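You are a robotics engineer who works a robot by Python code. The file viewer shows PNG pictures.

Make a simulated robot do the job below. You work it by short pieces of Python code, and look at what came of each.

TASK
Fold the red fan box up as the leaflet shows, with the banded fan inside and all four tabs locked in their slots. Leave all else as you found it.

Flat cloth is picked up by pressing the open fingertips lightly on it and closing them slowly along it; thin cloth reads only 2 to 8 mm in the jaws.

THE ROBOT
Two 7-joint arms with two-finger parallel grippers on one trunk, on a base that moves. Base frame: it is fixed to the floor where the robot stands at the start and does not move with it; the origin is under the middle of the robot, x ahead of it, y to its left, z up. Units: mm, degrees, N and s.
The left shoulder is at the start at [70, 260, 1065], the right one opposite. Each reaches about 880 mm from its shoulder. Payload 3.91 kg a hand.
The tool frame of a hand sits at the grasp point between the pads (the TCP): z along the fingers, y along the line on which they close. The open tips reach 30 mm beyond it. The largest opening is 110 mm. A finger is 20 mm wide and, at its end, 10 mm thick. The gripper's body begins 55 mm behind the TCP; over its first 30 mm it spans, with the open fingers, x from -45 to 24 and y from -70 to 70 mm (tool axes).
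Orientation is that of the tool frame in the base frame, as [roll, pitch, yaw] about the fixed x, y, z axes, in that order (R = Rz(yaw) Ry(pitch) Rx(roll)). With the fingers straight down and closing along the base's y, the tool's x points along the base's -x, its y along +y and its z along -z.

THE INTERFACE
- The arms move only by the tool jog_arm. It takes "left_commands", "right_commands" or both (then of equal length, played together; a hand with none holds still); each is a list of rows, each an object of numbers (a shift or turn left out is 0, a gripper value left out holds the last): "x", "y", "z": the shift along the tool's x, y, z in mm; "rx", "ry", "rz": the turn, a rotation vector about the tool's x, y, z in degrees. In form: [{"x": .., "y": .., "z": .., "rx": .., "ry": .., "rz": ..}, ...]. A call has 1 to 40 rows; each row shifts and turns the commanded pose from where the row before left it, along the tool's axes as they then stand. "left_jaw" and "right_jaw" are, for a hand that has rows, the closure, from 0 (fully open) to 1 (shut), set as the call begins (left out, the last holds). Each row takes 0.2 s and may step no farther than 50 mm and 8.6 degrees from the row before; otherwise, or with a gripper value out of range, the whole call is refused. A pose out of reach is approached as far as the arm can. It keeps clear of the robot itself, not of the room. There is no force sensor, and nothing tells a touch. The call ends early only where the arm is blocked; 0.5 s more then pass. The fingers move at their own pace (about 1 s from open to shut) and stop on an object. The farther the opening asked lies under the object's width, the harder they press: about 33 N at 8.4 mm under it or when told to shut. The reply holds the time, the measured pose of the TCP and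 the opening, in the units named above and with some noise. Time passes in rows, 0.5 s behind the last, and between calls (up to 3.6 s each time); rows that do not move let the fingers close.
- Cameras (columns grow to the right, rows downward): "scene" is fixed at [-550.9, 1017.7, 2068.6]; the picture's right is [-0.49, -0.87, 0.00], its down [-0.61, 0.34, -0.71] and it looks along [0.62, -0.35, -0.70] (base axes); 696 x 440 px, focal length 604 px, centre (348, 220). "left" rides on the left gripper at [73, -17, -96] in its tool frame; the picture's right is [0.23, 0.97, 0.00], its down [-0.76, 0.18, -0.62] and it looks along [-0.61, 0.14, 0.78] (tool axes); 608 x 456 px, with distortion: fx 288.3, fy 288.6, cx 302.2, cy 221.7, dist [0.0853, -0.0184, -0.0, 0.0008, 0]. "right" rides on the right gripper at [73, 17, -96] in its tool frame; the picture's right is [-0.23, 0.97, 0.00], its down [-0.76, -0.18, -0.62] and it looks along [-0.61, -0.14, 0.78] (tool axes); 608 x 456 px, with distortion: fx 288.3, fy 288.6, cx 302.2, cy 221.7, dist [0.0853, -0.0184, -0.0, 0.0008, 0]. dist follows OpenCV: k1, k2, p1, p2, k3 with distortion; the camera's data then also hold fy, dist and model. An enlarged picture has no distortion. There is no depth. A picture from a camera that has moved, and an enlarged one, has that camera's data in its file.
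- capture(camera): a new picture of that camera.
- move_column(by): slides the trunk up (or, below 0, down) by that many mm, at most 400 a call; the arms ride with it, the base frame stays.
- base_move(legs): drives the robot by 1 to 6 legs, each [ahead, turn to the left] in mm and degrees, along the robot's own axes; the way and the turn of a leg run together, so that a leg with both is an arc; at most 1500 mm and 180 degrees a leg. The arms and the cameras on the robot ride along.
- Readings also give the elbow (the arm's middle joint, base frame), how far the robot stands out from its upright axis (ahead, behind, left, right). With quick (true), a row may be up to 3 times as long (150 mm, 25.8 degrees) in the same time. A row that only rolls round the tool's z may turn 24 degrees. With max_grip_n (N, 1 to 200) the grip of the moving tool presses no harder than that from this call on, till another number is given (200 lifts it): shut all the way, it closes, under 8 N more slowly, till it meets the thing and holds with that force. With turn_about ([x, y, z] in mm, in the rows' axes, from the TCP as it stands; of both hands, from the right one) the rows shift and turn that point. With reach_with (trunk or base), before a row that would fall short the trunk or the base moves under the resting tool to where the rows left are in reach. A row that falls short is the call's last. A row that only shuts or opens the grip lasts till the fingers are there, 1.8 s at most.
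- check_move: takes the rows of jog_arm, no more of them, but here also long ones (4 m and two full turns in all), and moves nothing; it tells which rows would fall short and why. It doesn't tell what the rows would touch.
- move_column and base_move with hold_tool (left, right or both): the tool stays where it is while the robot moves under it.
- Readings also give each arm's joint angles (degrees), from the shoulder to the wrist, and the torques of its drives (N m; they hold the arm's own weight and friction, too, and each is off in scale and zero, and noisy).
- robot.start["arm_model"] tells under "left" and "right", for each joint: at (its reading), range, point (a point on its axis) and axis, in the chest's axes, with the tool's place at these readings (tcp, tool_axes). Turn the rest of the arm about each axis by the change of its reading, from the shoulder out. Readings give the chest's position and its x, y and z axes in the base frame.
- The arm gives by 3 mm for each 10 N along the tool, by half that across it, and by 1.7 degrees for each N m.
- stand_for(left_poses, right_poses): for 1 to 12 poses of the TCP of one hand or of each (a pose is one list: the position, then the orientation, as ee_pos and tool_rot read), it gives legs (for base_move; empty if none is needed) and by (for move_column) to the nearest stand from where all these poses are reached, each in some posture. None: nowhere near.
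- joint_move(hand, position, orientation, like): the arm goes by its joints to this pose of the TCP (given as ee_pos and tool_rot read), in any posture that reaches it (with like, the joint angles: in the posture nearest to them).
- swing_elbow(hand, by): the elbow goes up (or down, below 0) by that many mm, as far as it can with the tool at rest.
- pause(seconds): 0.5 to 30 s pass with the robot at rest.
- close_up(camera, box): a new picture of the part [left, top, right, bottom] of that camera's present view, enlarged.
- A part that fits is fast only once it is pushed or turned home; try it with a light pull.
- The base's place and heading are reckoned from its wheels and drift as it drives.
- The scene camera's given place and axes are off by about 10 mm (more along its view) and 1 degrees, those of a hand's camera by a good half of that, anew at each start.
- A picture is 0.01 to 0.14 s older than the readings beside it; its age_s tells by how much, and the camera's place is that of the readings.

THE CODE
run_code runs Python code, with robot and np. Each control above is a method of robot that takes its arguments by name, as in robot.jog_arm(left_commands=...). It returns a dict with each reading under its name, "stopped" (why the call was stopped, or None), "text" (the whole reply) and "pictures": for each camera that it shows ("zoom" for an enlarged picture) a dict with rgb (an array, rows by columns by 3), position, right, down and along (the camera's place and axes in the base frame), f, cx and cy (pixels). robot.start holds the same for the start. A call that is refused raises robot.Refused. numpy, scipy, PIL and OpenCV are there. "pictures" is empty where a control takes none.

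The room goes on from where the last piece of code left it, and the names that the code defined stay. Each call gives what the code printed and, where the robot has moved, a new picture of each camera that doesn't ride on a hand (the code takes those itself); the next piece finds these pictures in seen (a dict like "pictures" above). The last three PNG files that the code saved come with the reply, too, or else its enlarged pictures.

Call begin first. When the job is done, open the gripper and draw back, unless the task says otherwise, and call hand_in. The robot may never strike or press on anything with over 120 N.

Request:
begin()

```text
The code runs in /workdir/runs/start0.
time_s: 0.0
left_ee_pos: [421.0, 473.7, 975.8]
left_tool_rot: [179.9, -0.1, 180.0]
left_finger_gap: 109.8
left_joint angles: [150.6, 57.8, -141.3, 111.6, -83.6, 27.4, 131.6]
left_joint torques: [14.35, -11.35, 4.64, -3.33, 0.17, 0.13, -0.2]
left_elbow: [199.1, 571.2, 1240.1]
right_ee_pos: [312.0, 56.0, 1009.6]
right_tool_rot: [-180.0, -0.1, 179.9]
right_finger_gap: 110.0
right_joint angles: [122.4, -7.8, -77.2, 112.2, -83.6, 32.4, -144.5]
right_joint torques: [19.86, 6.37, 8.73, -4.5, -0.01, 0.06, 0.07]
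right_elbow: [380.2, -181.4, 1266.9]
trunk travel left (down, up): [-575.0, 365.0]
robot x, y, heading: [-2.6, 1.8, -0.2]
stands out: [475.0, 284.0, 653.0, 324.0]
chest position: [0.6, 1.4, 1065.2]
chest axes: [[1.0, 0.0, -0.0001], [0.0, 1.0, -0.0003], [0.0001, 0.0003, 1.0]]
at 0 s; pictures: scene
```

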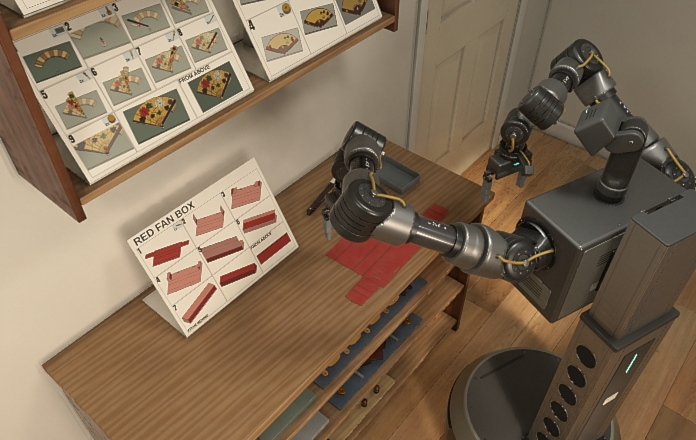

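```python
from PIL import Image
import json
def sv(p,name):
    Image.fromarray(np.asarray(p['rgb']).astype('uint8')).save(name)
print(robot.start.keys())
print(robot.start['arm_model'])
r=robot.close_up(camera='scene',box=[120,150,310,345]); sv(r['pictures']['zoom'],'a.png'); print(r['text'])
r=robot.capture(camera='left'); sv(r['pictures']['left'],'b.png'); print(r['text'])
r=robot.capture(camera='right'); sv(r['pictures']['right'],'c.png')
```

```text
dict_keys(['stopped', 'text', 'time_s', 'left_ee_pos', 'left_tool_rot', 'left_finger_gap', 'left_joint angles', 'left_joint torques', 'left_elbow', 'right_ee_pos', 'right_tool_rot', 'right_finger_gap', 'right_joint angles', 'right_joint torques', 'right_elbow', 'trunk travel left (down, up)', 'robot x, y, heading', 'stands out', 'chest position', 'chest axes', 'pictures', 'arm_model'])
{'left': {'at': [150.61, 57.8, -141.3, 111.59, -83.65, 27.42, 131.59], 'range': [[-66.0, 170.0], [-23.0, 147.0], [-147.0, 147.0], [2.0, 144.0], [-84.0, 84.0], [-115.0, 115.0], [-172.0, 172.0]], 'point': [[69.9, 187.5, 0.1], [69.9, 259.9, 0.1], [99.5, 355.9, 52.9], [197.9, 569.7, 178.4], [396.6, 446.1, 169.8], [420.3, 472.9, 101.0], [420.3, 472.9, 46.0]], 'axis': [[0.0, -1.0, -0.0003], [-0.8714, -0.0001, 0.4906], [-0.2614, -0.8461, -0.4645], [0.2208, 0.4161, -0.8821], [-0.5889, -0.6641, -0.4607], [-0.7483, 0.6634, 0.0002], [0.0001, -0.0002, 1.0]], 'slides': [False, False, False, False, False, False, False], 'tcp': [420.3, 472.9, -89.0], 'tool_axes': [[-1.0, -0.0005, 0.0001], [-0.0005, 1.0, 0.0002], [-0.0001, 0.0002, -1.0]]}, 'right': {'at': [122.43, -7.83, -77.23, 112.16, -83.65, 32.37, -144.48], 'range': [[-66.0, 170.0], [-23.0, 147.0], [-147.0, 147.0], [2.0, 144.0], [-84.0, 84.0], [-115.0, 115.0], [-172.0, 172.0]], 'point': [[69.9, -188.1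, 0.0], [69.9, -260.4, 0.0], [164.8, -245.0, 60.3], [379.1, -179.0, 204.7], [277.6, 32.0, 199.6], [311.5, 56.1, 134.2], [311.5, 56.1, 79.2]], 'axis': [[0.0, -1.0, -0.0003], [0.5364, 0.0002, -0.8439], [0.8361, 0.136, 0.5315], [-0.4977, -0.2192, 0.8392], [0.6874, 0.4904, 0.5358], [-0.5808, 0.8141, 0.0], [0.0004, 0.0003, -1.0]], 'slides': [False, False, False, False, False, False, False], 'tcp': [311.5, 56.1, -55.8], 'tool_axes': [[-1.0, 0.0002, -0.0004], [0.0002, 1.0, 0.0003], [0.0004, 0.0003, -1.0]]}}
2.26 times; it has an f, cx and cy of its own
taken
at 0 s; pictures: a.png, b.png, c.png
```

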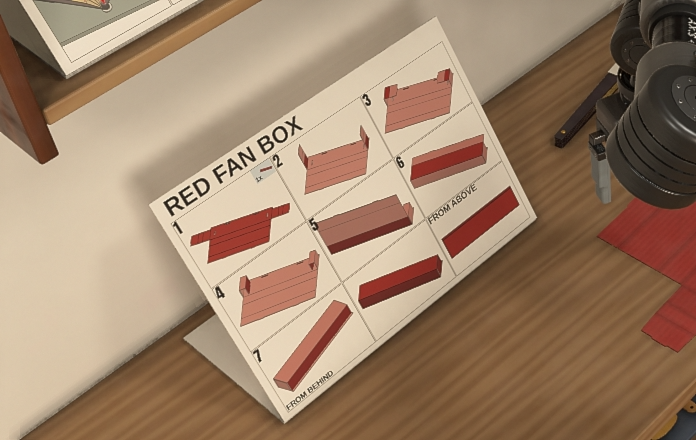

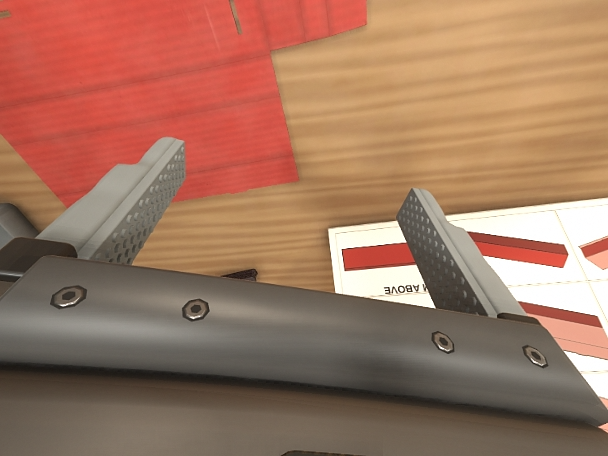

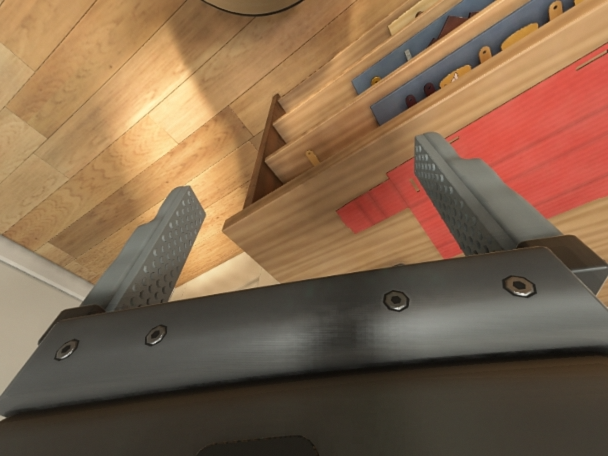

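```python
for n,b in zip('abc',[[130,205,245,278],[185,160,300,233],[160,255,275,338]]):
    r=robot.close_up(camera='scene',box=b); sv(r['pictures']['zoom'],n+'.png'); print(r['text'])
```

```text
6.03 times; it has an f, cx and cy of its own
6.03 times; it has an f, cx and cy of its own
5.30 times; it has an f, cx and cy of its own
at 0 s; pictures: a.png, b.png, c.png
```

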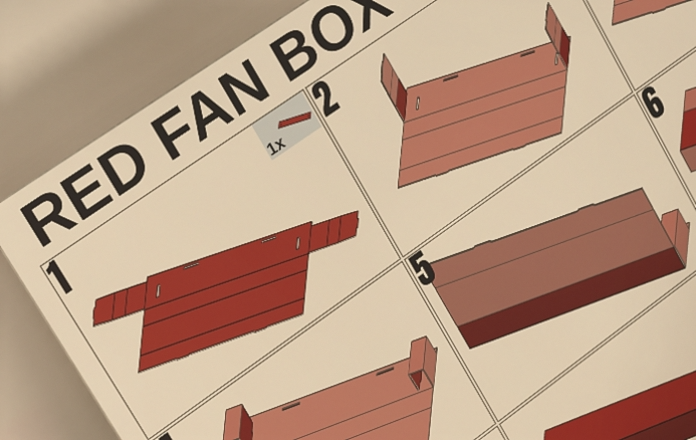

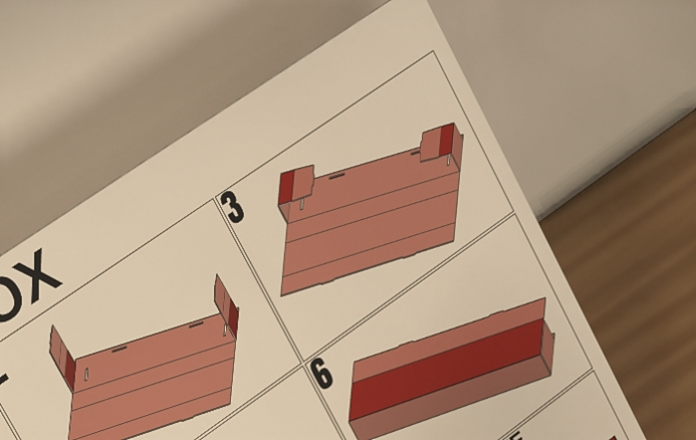

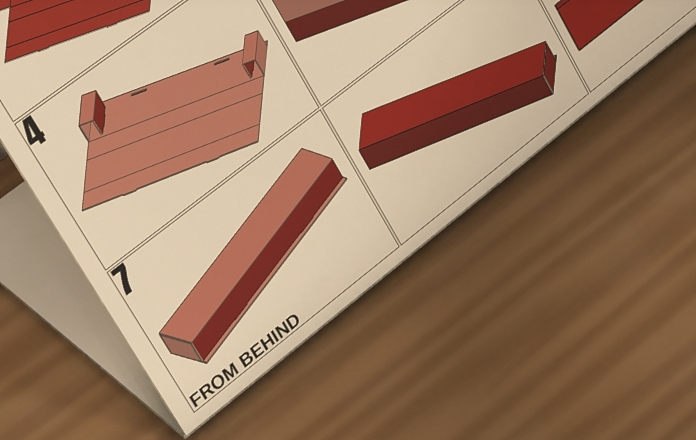

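```python
src = r'''
import numpy as np, cv2
from PIL import Image, ImageDraw
from scipy.spatial.transform import Rotation as Rot, Slerp
def sv(p,name):
    a=p['rgb'] if isinstance(p,dict) else p
    Image.fromarray(np.asarray(a).astype('uint8')).save(name)
def RM(rpy): return Rot.from_euler('xyz',rpy,degrees=True).as_matrix()
def RPY(R): return Rot.from_matrix(R).as_euler('xyz',degrees=True)
def unit(v):
    v=np.array(v,float); return v/np.linalg.norm(v)
def RA(ax,deg): return Rot.from_rotvec(unit(ax)*np.radians(deg)).as_matrix()
def Kd(p):
    fy=p.get('fy',p['f'])
    K=np.array([[p['f'],0,p['cx']],[0,fy,p['cy']],[0,0,1.]])
    d=np.array(p['dist'],float) if p.get('dist') is not None else np.zeros(5)
    return K,d
def camR(p): return np.array([p['right'],p['down'],p['along']],float)
def ray(p,u,v):
    K,d=Kd(p)
    n=cv2.undistortPoints(np.array([[[u,v]]],float),K,d)[0,0]
    return np.array(p['position'],float), unit(camR(p).T@np.array([n[0],n[1],1.]))
def onz(p,u,v,z):
    o,d=ray(p,u,v); return o+d*(z-o[2])/d[2]
def proj(p,X):
    X=np.atleast_2d(np.array(X,float)); K,d=Kd(p)
    Y=(camR(p)@(X-np.array(p['position'])).T).T
    uv,_=cv2.projectPoints(Y,np.zeros(3),np.zeros(3),K,d)
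    return uv[:,0]
def tri(obs):
    A=np.zeros((3,3));b=np.zeros(3);rs=[]
    for p,u,v in obs:
        o,d=ray(p,u,v);M=np.eye(3)-np.outer(d,d);A+=M;b+=M@o;rs.append((o,M))
    X=np.linalg.solve(A,b)
    return X,[round(float(np.linalg.norm(M@(X-o))),1) for o,M in rs]
'''
open('h.py','w').write(src); exec(src)
np.set_printoptions(precision=2,suppress=True)
r=robot.close_up(camera='scene',box=[290,140,470,320]); sv(r['pictures']['zoom'],'a.png')
print({k:v for k,v in r['pictures']['zoom'].items() if k!='rgb'})
r=robot.capture(camera='left'); print({k:v for k,v in r['pictures']['left'].items() if k!='rgb'}); pl=r['pictures']['left']
ps=robot.start['pictures']['scene']
print(r.keys())
print(tri([(ps,361,306),(pl,367,25)]))
print(tri([(ps,327,254),(pl,299,181)]))
```

```text
{'position': array([-550.9, 1017.7, 2068.6]), 'right': array([-0.49, -0.87,  0.  ]), 'down': array([-0.61,  0.34, -0.71]), 'along': array([ 0.62, -0.35, -0.7 ]), 'f': 1477.5, 'cx': 269.8, 'cy': 195.6, 'age_s': 0.089}
{'position': array([ 347.3,  458.1, 1069.7]), 'right': array([-0.23,  0.97, -0.  ]), 'down': array([0.76, 0.18, 0.62]), 'along': array([ 0.61,  0.14, -0.78]), 'f': 288.3, 'cx': 302.2, 'cy': 221.7, 'fy': 288.6, 'dist': array([ 0.09, -0.02, -0.  ,  0.  ,  0.  ]), 'model': 'radial', 'age_s': 0.107}
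dict_keys(['stopped', 'text', 'taken', 'pictures'])
(array([345.37, 504.82, 733.56]), [26.2, 26.2])
(array([519.16, 493.41, 765.83]), [3.6, 3.6])
at 0 s; pictures: a.png
```

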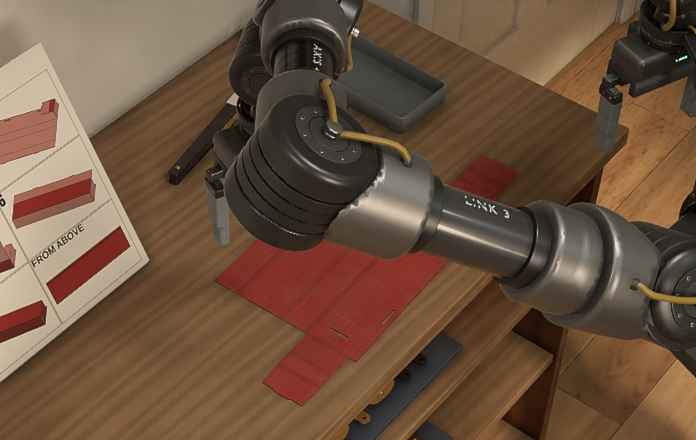

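```python
pz=robot.close_up(camera='scene',box=[290,140,470,320])['pictures']['zoom']
for n,uv in dict(stripL1=(263,383),stripL2=(302,406),farL=(215,281),baseL=(356,361),stripR1=(485,155),stripR2=(517,172),fan=(172,180),tray=(403,131),corner=(628,131)).items():
    print(n,onz(pz,*uv,765))
for n,uv in dict(e1=(493,190),e2=(255,439),back1=(43,365),back2=(100,439),leaf1=(188,336),leaf2=(299,245),back3=(390,143)).items():
    print(n,onz(ps,*uv,765))
```

```text
stripL1 [352.25 522.29 765.  ]
stripL2 [303.35 500.33 765.  ]
farL [514.3  497.81 765.  ]
baseL [328.51 415.23 765.  ]
stripR1 [538.87  90.03 765.  ]
stripR2 [492.59  72.73 765.  ]
fan [694.67 465.1  765.  ]
tray [629.8  157.55 765.  ]
corner [ 485.21 -101.48  765.  ]
e1 [ 501.29 -108.22  765.  ]
e2 [ 97.05 895.59 765.  ]
back1 [ 529.69 1278.9   765.  ]
back2 [ 266.95 1199.98  765.  ]
leaf1 [437.54 937.97 765.  ]
leaf2 [587.66 548.02 765.  ]
back3 [876.51  50.75 765.  ]
at 0 s; pictures: 010_zoom.png
```

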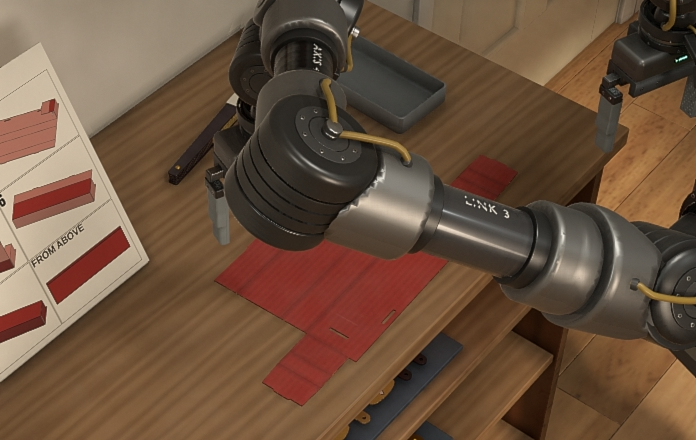

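```python
src2 = r'''
ST={}
def upd(r):
    for k,v in r.items():
        if k not in('pictures','text'): ST[k]=v
    if r.get('stopped'): print('STOPPED:',r['stopped'])
    return r
def meas(h): return np.array(ST[h+'_ee_pos'],float), RM(ST[h+'_tool_rot'])
CMD={}
def cur(h):
    return CMD[h] if h in CMD else meas(h)
def mkrows(p0,R0,poses):
    rows=[]
    for p,R in poses:
        d=R0.T@(p-p0); rv=np.degrees(Rot.from_matrix(R0.T@R).as_rotvec())
        rows.append(dict(x=float(d[0]),y=float(d[1]),z=float(d[2]),rx=float(rv[0]),ry=float(rv[1]),rz=float(rv[2])))
        p0,R0=p,R
    return rows
def nsteps(p0,R0,p1,R1,st,sa):
    return max(1,int(np.ceil(max(np.linalg.norm(p1-p0)/st,np.degrees(Rot.from_matrix(R0.T@R1).magnitude())/sa)-1e-6)))
def interp(p0,R0,p1,R1,n):
    rv=Rot.from_matrix(R0.T@R1).as_rotvec()
    return [(p0+(p1-p0)*i/n,R0@Rot.from_rotvec(rv*i/n).as_matrix()) for i in range(1,n+1)]
def path(h,wps,st=30,sa=6):
    p0,R0=cur(h); out=[]
    for p,R in wps:
        p=p0 if p is None else np.array(p,float); R=R0 if R is None else R
        out+=interp(p0,R0,p,R,nsteps(p0,R0,p,R,st,sa)); p0,R0=p,R
    return out
def cap(c):
    return robot.capture(camera=c)['pictures'][c]
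def zoom(c,box):
    return robot.close_up(camera=c,box=[int(round(b)) for b in box])['pictures']['zoom']
'''
open('h2.py','w').write(src2); exec(src2)
upd(robot.start)
def Rdown(yaw,tilt=0):
    # yaw 0: camera on the robot side (tool x = -X); tilt>0: fingers lean forward
    return RA([0,0,1],yaw)@RA([0,1,0],-tilt)@RM([180,0,180])
p0,R0=meas('left')
P=path('left',[(np.array([400,640,1080.]),Rdown(22,35))])
print(len(P))
print(robot.check_move(left_commands=mkrows(p0,R0,P))['text'])
```

```text
7
left hand would fall short: row 2, 3, 4, 5, 6, 7 (row 2: joint 3, 5 at its end (1 is at the shoulder); short by 22.0 mm and 4.0 degrees; another posture of the arm reaches the last pose; with reach_with the robot looks for a place from which the rows are in reach)
at 0 s; pictures: scene
```

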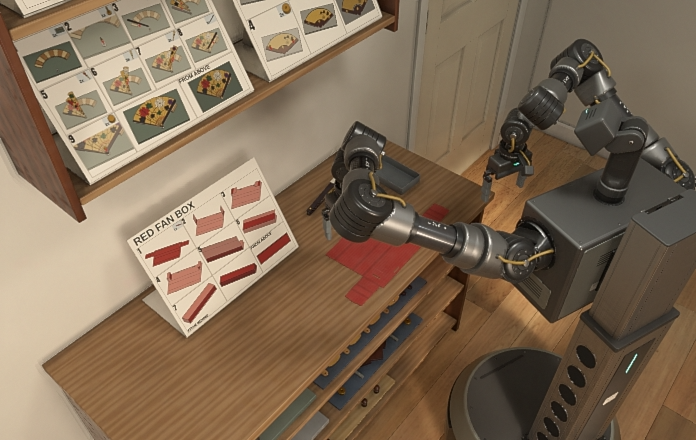

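```python
src3 = r'''
from scipy.optimize import least_squares
AM=robot.start['arm_model']
def rod(a,t):
    K=np.array([[0,-a[2],a[1]],[a[2],0,-a[0]],[-a[1],a[0],0]])
    return np.eye(3)+np.sin(t)*K+(1-np.cos(t))*K@K
_M={h:dict(at=np.array(AM[h]['at']),rng=np.array(AM[h]['range']),pt=np.array(AM[h]['point']),ax=np.array([unit(a) for a in AM[h]['axis']]),tcp=np.array(AM[h]['tcp']),R=Rot.from_matrix(np.array(AM[h]['tool_axes']).T).as_matrix()) for h in('left','right')}
def fk(h,q,full=False):
    m=_M[h];R=np.eye(3);t=np.zeros(3);pts=[];axs=[]
    for i in range(7):
        pts.append(R@m['pt'][i]+t);axs.append(R@m['ax'][i])
        Ri=rod(m['ax'][i],np.radians(q[i]-m['at'][i]));ti=m['pt'][i]-Ri@m['pt'][i]
        t=R@ti+t;R=R@Ri
    if full: return R@m['tcp']+t,R@m['R'],np.array(pts),np.array(axs)
    return R@m['tcp']+t,R@m['R']
def ik(h,p,R,q0,it=80,center=0.05):
    m=_M[h];lo,hi=m['rng'][:,0]+2,m['rng'][:,1]-2;q=np.clip(np.array(q0,float),lo,hi);mid=(lo+hi)/2;half=(hi-lo)/2
    for k in range(it):
        pp,RR,pts,axs=fk(h,q,True)
        e=np.r_[(p-pp)/200,Rot.from_matrix(R@RR.T).as_rotvec()]
        J=np.vstack([np.cross(axs,pp-pts).T/200,axs.T])
        Jp=J.T@np.linalg.inv(J@J.T+1e-3*np.eye(6))
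        u=(q-mid)/half
        dq=Jp@e
        if k<it-15: dq=dq+(np.eye(7)-np.linalg.pinv(J)@J)@(-center*4*u**5)
        dq=dq*min(1,0.4/max(np.abs(dq).max(),1e-9))
        q=np.clip(q+np.degrees(dq),lo,hi)
    pp,RR,pts,axs=fk(h,q,True)
    err=np.linalg.norm(p-pp)+200*Rot.from_matrix(R@RR.T).magnitude()
    return q,err,pts
def margin(h,q):
    m=_M[h];return np.min(np.minimum(q-m['rng'][:,0],m['rng'][:,1]-q))
def iks(h,p,R,n=14,seed=0):
    rs=np.random.RandomState(seed);m=_M[h];out=[]
    for i in range(n):
        q,e,pts=ik(h,p,R,m['rng'][:,0]+(m['rng'][:,1]-m['rng'][:,0])*(0.1+0.8*rs.rand(7)))
        if e<2 and not any(np.abs(q-o[0]).max()<15 for o in out): out.append((q,margin(h,q),pts[3]))
    return sorted(out,key=lambda o:-o[1])
def tochest(p,R):
    C=np.array(ST['chest axes'],float).T;c=np.array(ST['chest position'],float)
    return C.T@(np.array(p)-c),C.T@R
'''
open('h3.py','w').write(src3); exec(src3)
import time;t=time.time()
print(fk('left',[0,0,0,0,0,0,0],True))
for dz in(-280,-400,-520):
  for yaw in (0,-90,90,180):
    print('dz',dz,'yaw',yaw)
    for o in iks('left',np.array([480,130,dz]),Rdown(yaw),n=8): print('   ',o[0].round(),round(o[1]),o[2].round())
print(time.time()-t)
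```

```text
(array([  70.25,  260.19, -877.92]), array([[-1.,  0.,  0.],
       [ 0.,  1.,  0.],
       [-0.,  0., -1.]]), array([[  69.9 ,  187.5 ,    0.1 ],
       [  69.89,  259.9 ,    0.14],
       [  70.01,  259.9 , -113.35],
       [ 101.09,  260.03, -378.26],
       [  70.19,  260.11, -610.38],
       [  70.16,  260.12, -687.92],
       [  70.18,  260.15, -742.92]]), array([[ 0., -1., -0.],
       [ 1.,  0.,  0.],
       [-0., -0.,  1.],
       [-0., -1., -0.],
       [ 1., -0.,  0.],
       [-0., -1., -0.],
       [-0., -0.,  1.]]))
dz -280 yaw 0
dz -280 yaw -90
    [ 111.   13. -127.  110.  -53.    9.   93.] 20 [426. 320. 118.]
dz -280 yaw 90
    [ 104.   17. -115.  109.  -66.    6.  -89.] 18 [432. 342.  78.]
dz -280 yaw 180
    [ 104.   17. -115.  109.  -66.    6.    0.] 18 [432. 342.  78.]
dz -400 yaw 0
    [  82.   18. -105.   98.  -73.  -10.  169.] 3 [434. 347. -62.]
dz -400 yaw -90
    [  86.   16. -113.   99.  -67.   -7.   81.] 17 [439. 339. -37.]
dz -400 yaw 90
    [  87.   16. -114.   99.  -66.   -7.  -98.] 18 [440. 338. -35.]
dz -400 yaw 180
    [  86.   16. -113.   99.  -66.   -7.   -8.] 18 [439. 339. -37.]
dz -520 yaw 0
    [  13.   -6.  -12.   87.  -14. -101.   27.] 14 [ 184.  216. -359.]
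dz -520 yaw -90
    [  67.   15. -105.   80.  -65.  -19.   64.] 19 [ 409.  330. -155.]
    [  15.   -2.  -26.   86.   25. -102.  -89.] 13 [ 194.  234. -358.]
    [  13.   -7.   -7.   86.  -29. -102.  -54.] 13 [ 187.  207. -357.]
dz -520 yaw 90
    [  68.   15. -108.   80.  -63.  -17. -115.] 21 [ 413.  328. -147.]
    [  14.   -3.  -21.   87.   10. -101.  101.] 14 [ 187.  228. -360.]
    [  13.   -5.  -13.   87.  -11. -101.  115.] 14 [ 184.  218. -360.]
    [  16.   -1.  -30.   85.   37. -102.   83.] 13 [ 202.  238. -355.]
dz -520 yaw 180
    [  67.   15. -104.   80.  -65.  -19.  -27.] 19 [ 409.  331. -155.]
    [  15.  -10.    1.   83.  -49. -103. -130.] 12 [ 197.  195. -352.]
    [  21.    0.  -40.   80.   66. -105.  153.] 10 [ 228.  240. -344.]
1.721620798110962
at 0 s; pictures: none, as the robot has not moved
```

```python
upd(robot.move_column(by=180))
print(ST['chest position'],ST['left_ee_pos'])
pt=np.array([390,690,1060.]);Rt=Rdown(22,15)
pc,Rc=tochest(pt,Rt)
for o in iks('left',pc,Rc): print('   ',o[0].round(),round(o[1]),o[2].round())
for tilt in (30,45):
  pc,Rc=tochest(pt,Rdown(22,tilt))
  for o in iks('left',pc,Rc): print(tilt,'   ',o[0].round(),round(o[1]),o[2].round())
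```

```text
[-0.5, 1.4, 1243.1] [419.8, 474.8, 1154.1]
    [136.  29. 119.  98.  37.  18. 160.] 12 [299. 469. 218.]
    [  7.  97.  -1.  91. -82.   1. 114.] 2 [ 95. 636.  48.]
30     [ 25. 111. -41. 106. -45.  -2. 122.] 36 [ 43. 621. 114.]
30     [ 42. 105. -47. 105. -57.  -5. 119.] 27 [ 34. 631.  71.]
30     [134.  30. 113. 106.  49.  -2. 154.] 18 [304. 473. 210.]
45     [ 76. 109. -80. 113. -44. -17. 112.] 31 [-18. 628.  28.]
45     [ 43. 112. -64. 114. -27. -14. 117.] 30 [ -2. 620.  96.]
45     [136.  36. 113. 112.  58. -19. 142.] 26 [282. 503. 200.]
45     [-40.  68.  66. 111. -74. -24. 104.] 10 [  5. 621. -96.]
at 3 s; pictures: scene
```

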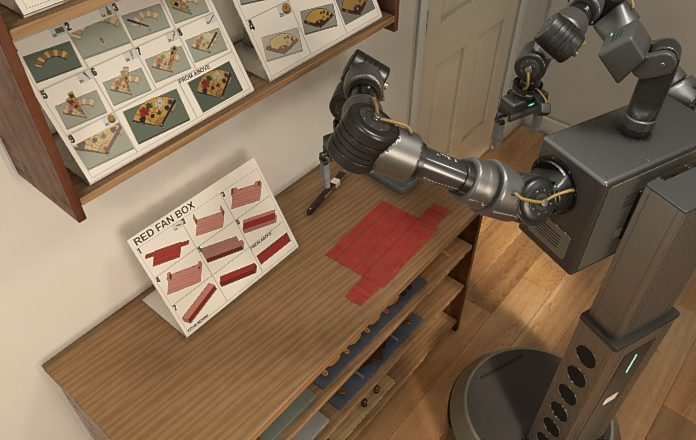

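```python
r=robot.close_up(camera='scene',box=[290,160,460,315]); sv(r['pictures']['zoom'],'a.png')
pt=np.array([430,700,1060.]);Rt=Rdown(22,35)
upd(robot.joint_move(hand='left',position=pt.tolist(),orientation=RPY(Rt).tolist(),like=[35,105,-45,100,-50,-5,120]))
print(ST['left_ee_pos'],ST['left_tool_rot'],ST['left_joint angles'])
sv(cap('left'),'b.png')
```

```text
[429.7, 700.8, 1059.3] [-179.8, 35.0, -157.9] [36.4, 101.6, -42.3, 101.1, -51.6, -7.9, 116.4]
at 7 s; pictures: scene, a.png, b.png
```

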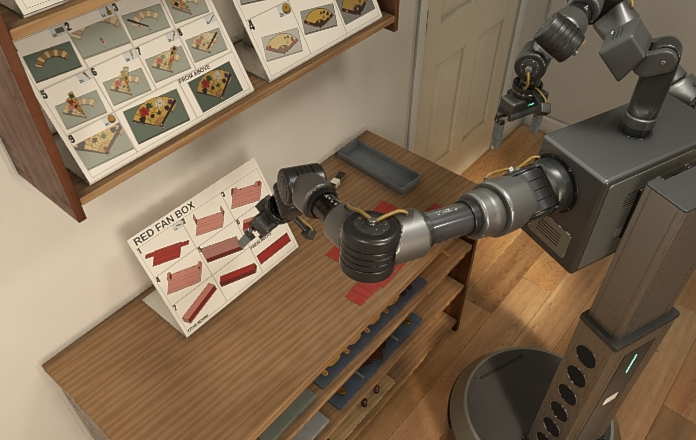

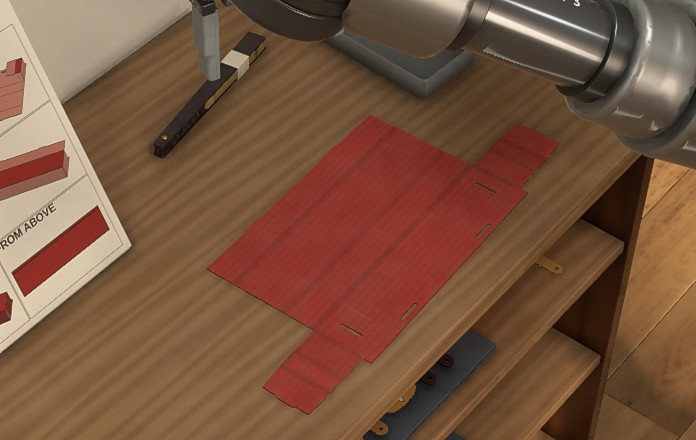

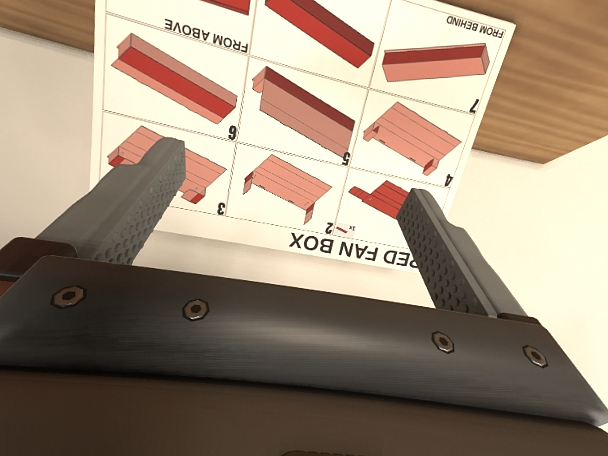

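```python
def zs(c,box,name,rot=0):
    p=zoom(c,box); a=np.rot90(p['rgb'],rot); sv(a,name); return p
zs('left',[350,90,480,188],'a.png',2)
zs('left',[370,10,510,115],'b.png',2)
zs('left',[100,20,250,133],'c.png',2)
```

```text
at 7 s; pictures: a.png, b.png, c.png
```

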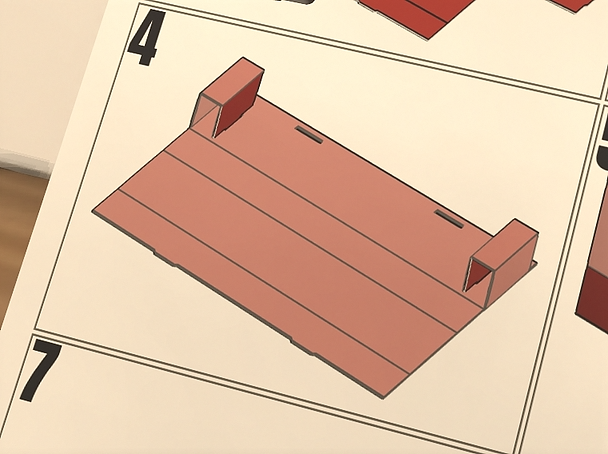

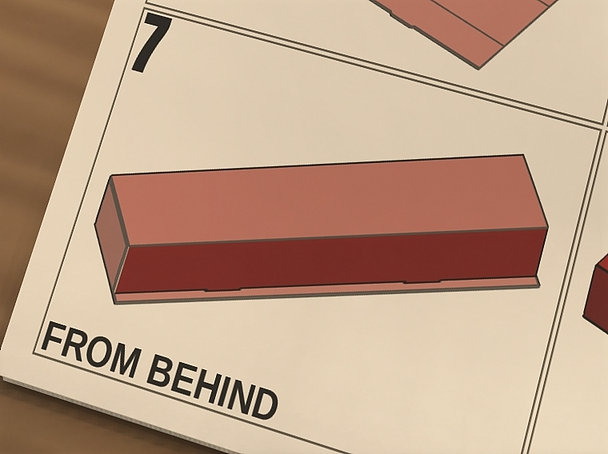

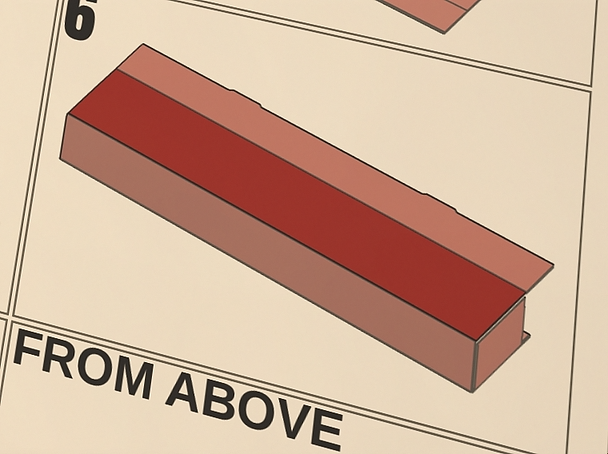

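```python
zs('left',[230,140,350,230],'a.png',2)
zs('left',[240,55,380,160],'b.png',2)
zs('left',[250,0,390,105],'c.png',2)
```

```text
at 7 s; pictures: a.png, b.png, c.png
```

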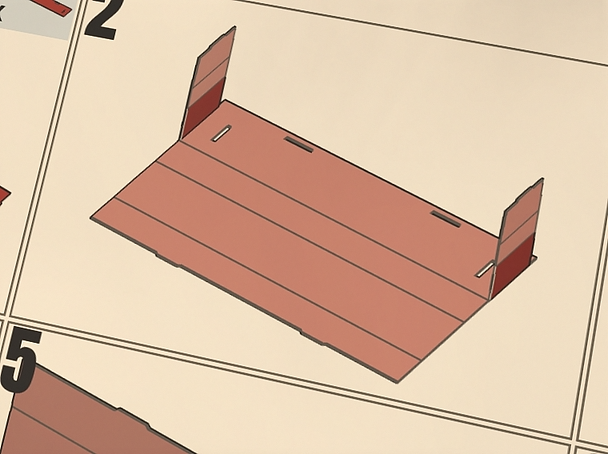

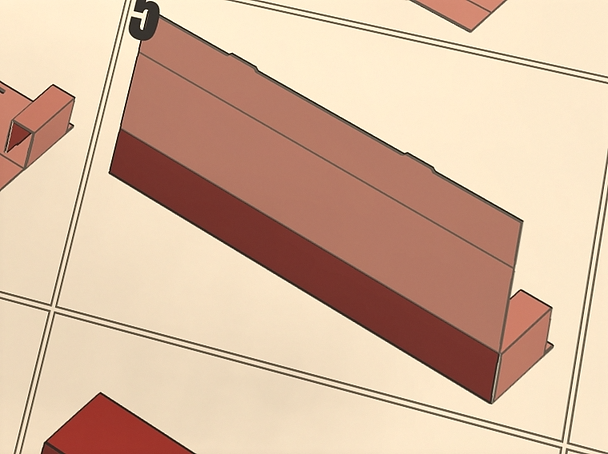

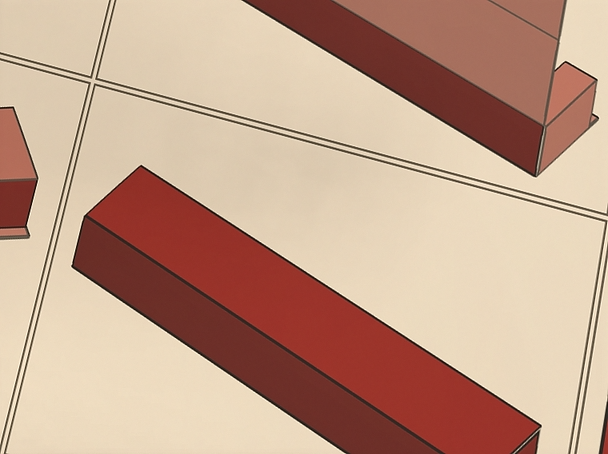

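```python
for h,s in(('left',1),('right',-1)):
  for tilt in (0,20):
    pc,Rc=tochest(np.array([400,s*230,960.]),Rdown(0,tilt))
    for o in iks(h,pc,Rc): print(h,tilt,'   ',o[0].round(),round(o[1]),o[2].round())
```

```text
at 7 s; pictures: none, as the robot has not moved
```

```python
for x in (400,500):
 for dz in (-300,-400,-500):
  for yaw in (0,-45,-90,-135,180,90):
    s=''
    for tilt in (-60,-30,0,30,60,80):
        o=iks('left',np.array([x,150,dz]),Rdown(yaw,tilt),n=5)
        s+=' %3d'%(o[0][1] if o else -1)
    print(x,dz,'yaw %4d'%yaw,s)
```

```text
400 -300 yaw    0    7  -1   5  -1  -1   7
400 -300 yaw  -45   -1  -1  17   2   2  10
400 -300 yaw  -90   -1  -1  17  15  22  31
400 -300 yaw -135   -1  -1  17  23  27  31
400 -300 yaw  180   -1  -1  17  17   4  -1
400 -300 yaw   90   22  15  17  10  -1  -1
400 -400 yaw    0   -1   8  -1  13  16  26
400 -400 yaw  -45   -1  -1  15  14  18  27
400 -400 yaw  -90   -1  -1  16  26  34  46
400 -400 yaw -135   -1  -1  -1  23  26  28
400 -400 yaw  180   16  13  17  16  -1  -1
400 -400 yaw   90   34  26  17   7  -1  -1
400 -500 yaw    0   -1   9   5  29  32  34
400 -500 yaw  -45   -1  -1  16  30  37  47
400 -500 yaw  -90   -1  -1  17  40  -1  62
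400 -500 yaw -135   -1  -1   6  24  26  14
400 -500 yaw  180    9  28  17  15  -1  -1
400 -500 yaw   90   24  36  18   4  -1  -1
500 -300 yaw    0   -1   8  -1   8  14  19
500 -300 yaw  -45   -1  -1  15  22  18  24
500 -300 yaw  -90   -1  -1  17  26  42  49
500 -300 yaw -135   -1  -1  17  21  26  20
500 -300 yaw  180    8  14  17  14  -1  -1
500 -300 yaw   90   42  28  17   8  -1  -1
500 -400 yaw    0   -1   7   8  19  27  29
500 -400 yaw  -45   -1  -1  16  27  32  40
500 -400 yaw  -90   -1  -1  17  31  52  63
500 -400 yaw -135   -1  -1  17  21  20  14
500 -400 yaw  180   14  19  17  13  -1  -1
500 -400 yaw   90   33  33  18   5  -1  -1
500 -500 yaw    0   -1   9  -1  30  23  23
500 -500 yaw  -45   -1  -1  17  13  38  60
500 -500 yaw  -90   -1  -1  18  28  33  52
500 -500 yaw -135   -1  16  18  20   6  -1
500 -500 yaw  180   20  41  18   7  -1  -1
500 -500 yaw   90   33  35  20   3  -1  -1
at 7 s; pictures: none, as the robot has not moved
```

```python
def jm(h,p,R,like=None):
    if like is None:
        o=iks(h,*tochest(p,R)); like=o[0][0]; print(h,'like',like.round(),'margin',round(o[0][1]))
    r=upd(robot.joint_move(hand=h,position=[float(x) for x in p],orientation=[float(x) for x in RPY(R)],like=[float(x) for x in like]))
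    CMD[h]=(np.array(p,float),R.copy())
    print(h,ST[h+'_ee_pos'],ST[h+'_tool_rot'],ST[h+'_joint angles'])
    return r
for h,s in(('left',1),('right',-1)):
    for o in iks(h,*tochest(np.array([400,s*220,980.]),Rdown(180,0))): print(h,'   ',o[0].round(),round(o[1]),o[2].round())
jm('right',[400,-220,980.],Rdown(180,0))
jm('left',[400,220,980.],Rdown(180,0))
print(ST['stands out'])
sv(cap('left'),'a.png');sv(cap('right'),'b.png')
```

```text
left     [ 108.   32. -116.  132.  -68.    0.    7.] 12 [394. 436.  89.]
right     [ 108.   32. -116.  132.  -68.    0.    7.] 12 [ 394. -438.   88.]
right like [ 108.   32. -116.  132.  -68.    0.    7.] margin 12
right [399.8, -220.3, 979.8] [179.7, 0.0, 0.1] [106.1, 32.6, -113.0, 132.4, -70.7, 0.7, 7.1]
left like [ 108.   32. -116.  132.  -68.    1.    7.] margin 12
left [399.7, 220.4, 980.3] [179.9, 0.1, -0.3] [106.2, 32.8, -114.0, 132.2, -69.6, 0.2, 6.4]
[501.0, 284.0, 516.0, 514.0]
at 14 s; pictures: scene, a.png, b.png
```

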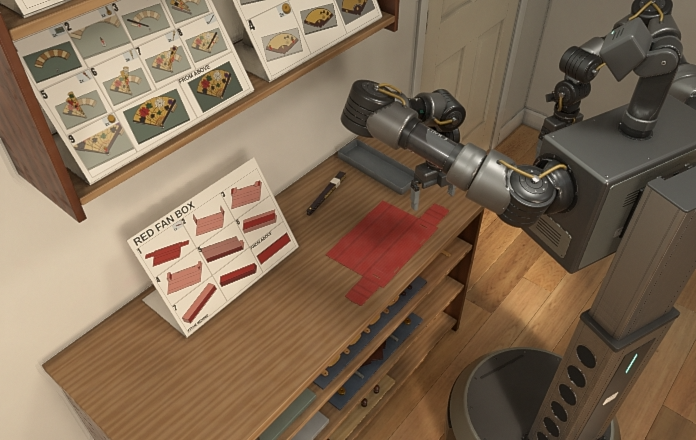

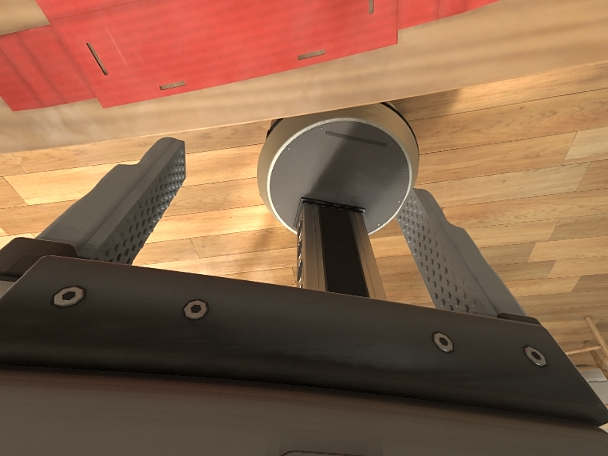

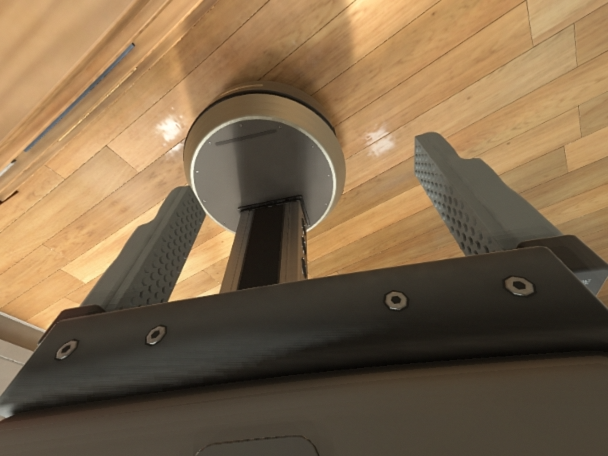

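```python
r=upd(robot.base_move(legs=[[-180,0],[0,38.7],[141,0],[0,-15.7]])); print(r['text']); CMD.clear()
sv(cap('left'),'a.png');sv(cap('right'),'b.png')
```

```text
time_s: 19.1
left_ee_pos: [216.0, 443.3, 981.0]
left_tool_rot: [179.9, 0.1, 22.8]
left_finger_gap: 109.8
left_joint angles: [106.2, 32.6, -113.9, 132.1, -69.8, 0.4, 6.7]
left_joint torques: [20.67, -0.58, 4.05, -0.67, 0.09, 0.14, -0.18]
left_elbow: [126.0, 643.6, 1325.3]
right_ee_pos: [386.9, 36.8, 980.3]
right_tool_rot: [180.0, -0.1, 23.0]
right_finger_gap: 110.0
right_joint angles: [106.4, 32.5, -114.1, 132.2, -69.6, 0.4, 6.7]
right_joint torques: [23.69, -1.53, 8.3, -0.43, 0.03, -0.14, 0.05]
right_elbow: [468.4, -164.4, 1329.5]
trunk travel left (down, up): [-756.0, 184.0]
robot x, y, heading: [-64.8, 86.0, 23.1]
stands out: [501.0, 284.0, 514.0, 516.0]
chest position: [-65.7, 83.6, 1246.8]
chest axes: [[0.9209, 0.3899, 0.0002], [-0.3899, 0.9209, 0.0008], [0.0001, -0.0008, 1.0]]
at 19 s; pictures: scene, a.png, b.png
```

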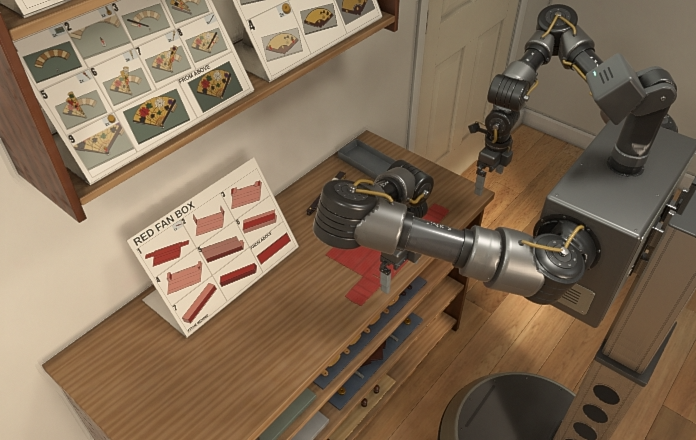

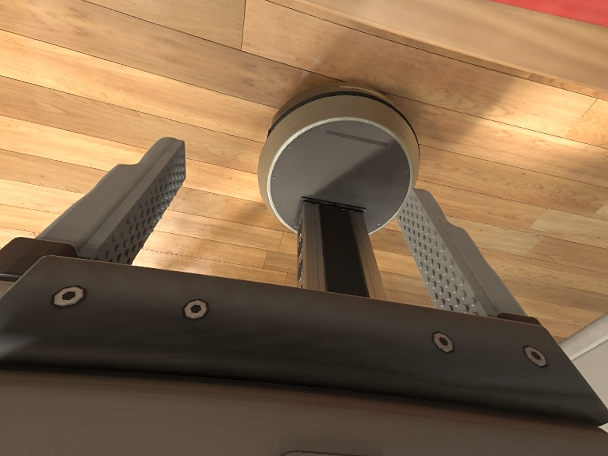

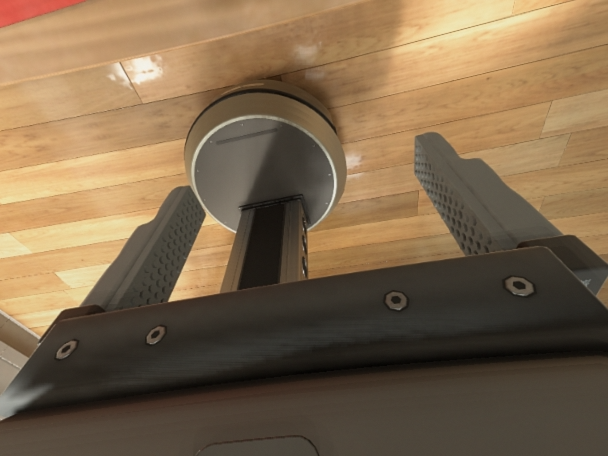

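```python
src4 = r'''
WO=np.array([-65.7,83.6,0]);WR=RA([0,0,1],23.0)
def toW(p): return WR.T@(np.array(p,float)-WO)
def fromW(p): return WR@np.array(p,float)+WO
def meas(h): return toW(ST[h+'_ee_pos']), WR.T@RM(ST[h+'_tool_rot'])
def tochest(p,R):
    C=np.array(ST['chest axes'],float).T;c=np.array(ST['chest position'],float)
    return C.T@(fromW(p)-c),C.T@WR@R
def picW(p,c=None):
    q=dict(p);q['position']=toW(p['position'])
    for k in('right','down','along'): q[k]=WR.T@np.array(p[k],float)
    q['cam']=c
    if c in('left','right'): q['tool']=meas(c); q['cmd']=cur(c)
    return fixcam(q)
def fixcam(q): return q
def cap(c): return picW(robot.capture(camera=c)['pictures'][c],c)
def zoom(c,box): return picW(robot.close_up(camera=c,box=[int(round(b)) for b in box])['pictures']['zoom'],c)
def zs(c,box,name,rot=0):
    p=zoom(c,box); sv(np.rot90(p['rgb'],rot),name); return p
def err(h):
    p,R=meas(h);pc,Rc=cur(h)
    return p-pc,np.degrees(Rot.from_matrix(R@Rc.T).as_rotvec())
def show(h):
    p,R=meas(h);e,er=err(h)
    print(h,'p',p.round(1),'err',e.round(1),er.round(1),'gap',ST[h+'_finger_gap'],'q',np.round(ST[h+'_joint angles']).astype(int))
def jm(h,p,R,like=None):
    if like is None:
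        o=iks(h,*tochest(p,R)); like=o[0][0]; print(h,'like',like.round(),'margin',round(o[0][1]))
    r=upd(robot.joint_move(hand=h,position=[float(x) for x in fromW(p)],orientation=[float(x) for x in RPY(WR@R)],like=[float(x) for x in like]))
    CMD[h]=(np.array(p,float),R.copy()); show(h)
    return r
def play(L=None,Rr=None,lj=None,rj=None,quiet=False,**kw):
    D={h:list(P) for h,P in(('left',L),('right',Rr)) if P is not None}
    for h,j in(('left',lj),('right',rj)):
        if j is not None and h not in D: D[h]=[cur(h)]
    n=max(len(P) for P in D.values())
    for h in D: D[h]+= [D[h][-1]]*(n-len(D[h]))
    for i in range(0,n,40):
        a=dict(kw)
        for h in D:
            a[h+'_commands']=mkrows(*cur(h),D[h][i:i+40])
        if lj is not None:a['left_jaw']=float(lj)
        if rj is not None:a['right_jaw']=float(rj)
        r=upd(robot.jog_arm(**a))
        for h in D: CMD[h]=D[h][i:i+40][-1]
        if r.get('stopped') or 'short' in r['text']:
            print(r['text'])
            for h in D: CMD.pop(h,None)
            raise RuntimeError('move stopped')
    if not quiet:
        for h in D: show(h)
    return r
def go(h,wps,jaw=None,st=30,sa=6,**kw):
    P=path(h,wps,st,sa)
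    return play(L=P,lj=jaw,**kw) if h=='left' else play(Rr=P,rj=jaw,**kw)
def chk(h,wps,st=45,sa=8):
    P=path(h,wps,st,sa)
    t=robot.check_move(**{h+'_commands':mkrows(*cur(h),P[:40])})['text']; print(len(P),t.split('\n')[0]); return t
def jaw(gap): return 1-gap/110.
'''
open('h4.py','w').write(src4); exec(src4)
show('left');show('right')
chk('left',[([590,120,980],Rdown(180,-10))]);chk('right',[([590,-120,980],Rdown(180,-10))])
play(path('left',[([590,130,980],Rdown(180,-10))]),path('right',[([590,-130,980],Rdown(180,-10))]))
V=[cap('left'),cap('right')];sv(V[0],'a.png');sv(V[1],'b.png')
```

```text
left p [399.9 221.  981. ] err [0. 0. 0.] [0. 0. 0.] gap 109.8 q [ 106   33 -114  132  -70    0    7]
right p [ 398.3 -219.9  980.3] err [0. 0. 0.] [0. 0. 0.] gap 110.0 q [ 106   32 -114  132  -70    0    7]
5 every row is in reach
5 every row is in reach
left p [590.2 130.7 978.8] err [ 0.2  0.7 -1.2] [0.  0.2 0. ] gap 109.8 q [ 102   14 -114   89  -67    3  -15]
right p [ 588.8 -130.1  981.1] err [-1.2 -0.1  1.1] [-0.1  0.4 -0. ] gap 110.0 q [ 103   14 -114   89  -67    3  -15]
at 21 s; pictures: scene, a.png, b.png
```

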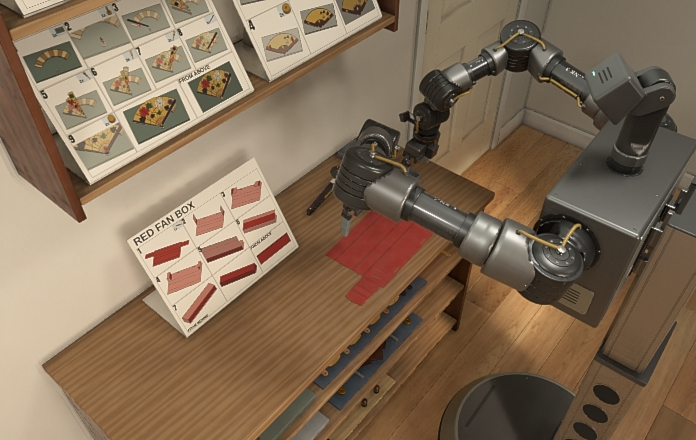

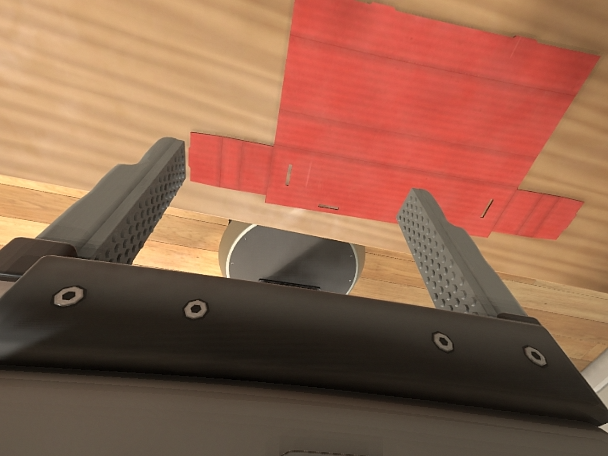

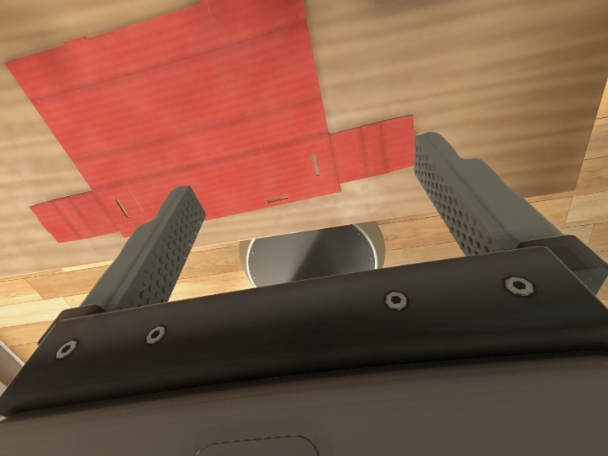

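```python
def mir(p,R):
    M=np.diag([1,-1,1.]); return np.array(p,float)*[1,-1,1], M@R@M
def both(wps,lj=None,rj=None,st=30,sa=6,**kw):
    return play(path('left',wps,st,sa),path('right',[mir(p,R) for p,R in wps],st,sa),lj=lj,rj=rj,**kw)
views=[([630,130,960],Rdown(180,-10)),([600,130,890],Rdown(180,-10)),([600,230,900],Rdown(180,0)),([580,170,930],Rdown(225,0)),([560,130,950],Rdown(270,0)),([540,140,880],Rdown(270,15)),([520,130,940],Rdown(305,15))]
for p,R in views:
    both([(p,R)],quiet=True); upd(robot.pause(seconds=0.5)); show('left');show('right')
    V+= [cap('left'),cap('right')]
def sheet(ims,name,nc=4,s=0.5):
    ims=[cv2.resize(np.asarray(i['rgb'] if isinstance(i,dict) else i),None,fx=s,fy=s,interpolation=cv2.INTER_AREA) for i in ims]
    while len(ims)%nc: ims.append(ims[0]*0)
    sv(np.vstack([np.hstack(ims[i:i+nc]) for i in range(0,len(ims),nc)]),name)
sheet(V,'a.png')
```

```text
left p [630.6 131.5 958.3] err [ 0.6  1.5 -1.7] [0.  0.1 0. ] gap 109.8 q [ 100   11 -116   76  -65    6  -23]
right p [ 630.3 -130.   959.7] err [ 0.3 -0.  -0.3] [-0.1 -0.   0.1] gap 110.0 q [ 100   11 -116   76  -64    6  -23]
left p [600.2 128.9 889.5] err [ 0.2 -1.1 -0.5] [0.  0.2 0. ] gap 109.8 q [  93   12 -118   81  -60   -2  -20]
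right p [ 602.1 -129.8  889.9] err [ 2.1  0.2 -0.1] [-0.1 -0.   0.1] gap 110.0 q [  94   12 -119   81  -60   -2  -20]
left p [600.8 231.7 898.6] err [ 0.8  1.7 -1.4] [-0.2  0.   0. ] gap 109.8 q [  95   21 -120   76  -63   11  -33]
right p [ 601.8 -229.8  900.8] err [1.8 0.2 0.8] [-0.   0.2  0.3] gap 110.0 q [  95   20 -121   76  -63   12  -33]
left p [579.  170.4 928.4] err [-1.   0.4 -1.6] [-0.1 -0.2  0.2] gap 109.8 q [  96   17 -113   82  -69    8   20]
right p [ 580.9 -169.1  929.4] err [ 0.9  0.9 -0.6] [ 0.1 -0.1  0.3] gap 110.0 q [  95   17 -112   81  -70    8   19]
left p [561.  130.9 949.6] err [ 1.   0.9 -0.4] [-0.2 -0.1  0. ] gap 109.8 q [  98   14 -111   86  -71    9   72]
right p [ 561.3 -129.7  949.1] err [ 1.3  0.3 -0.9] [-0.1 -0.1  0.2] gap 110.0 q [  99   13 -113   86  -70   10   73]
left p [540.  142.1 878.7] err [ 0.   2.1 -1.3] [ 0.1 -0.1  0.1] gap 109.8 q [  87   25 -109   91  -56    3   66]
right p [ 540.7 -139.8  879.1] err [ 0.7  0.2 -0.9] [0.1 0.  0.3] gap 110.0 q [  88   25 -112   91  -54    4   66]
left p [520.4 129.3 939.1] err [ 0.4 -0.7 -0.9] [-0.1 -0.1  0.5] gap 109.8 q [  89   27 -102  106  -65  -10  112]
right p [ 520.1 -128.1  939.9] err [ 0.1  1.9 -0.1] [ 0.1 -0.1  0.2] gap 110.0 q [  91   27 -104  106  -63   -9  112]
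at 36 s; pictures: scene, a.png
```

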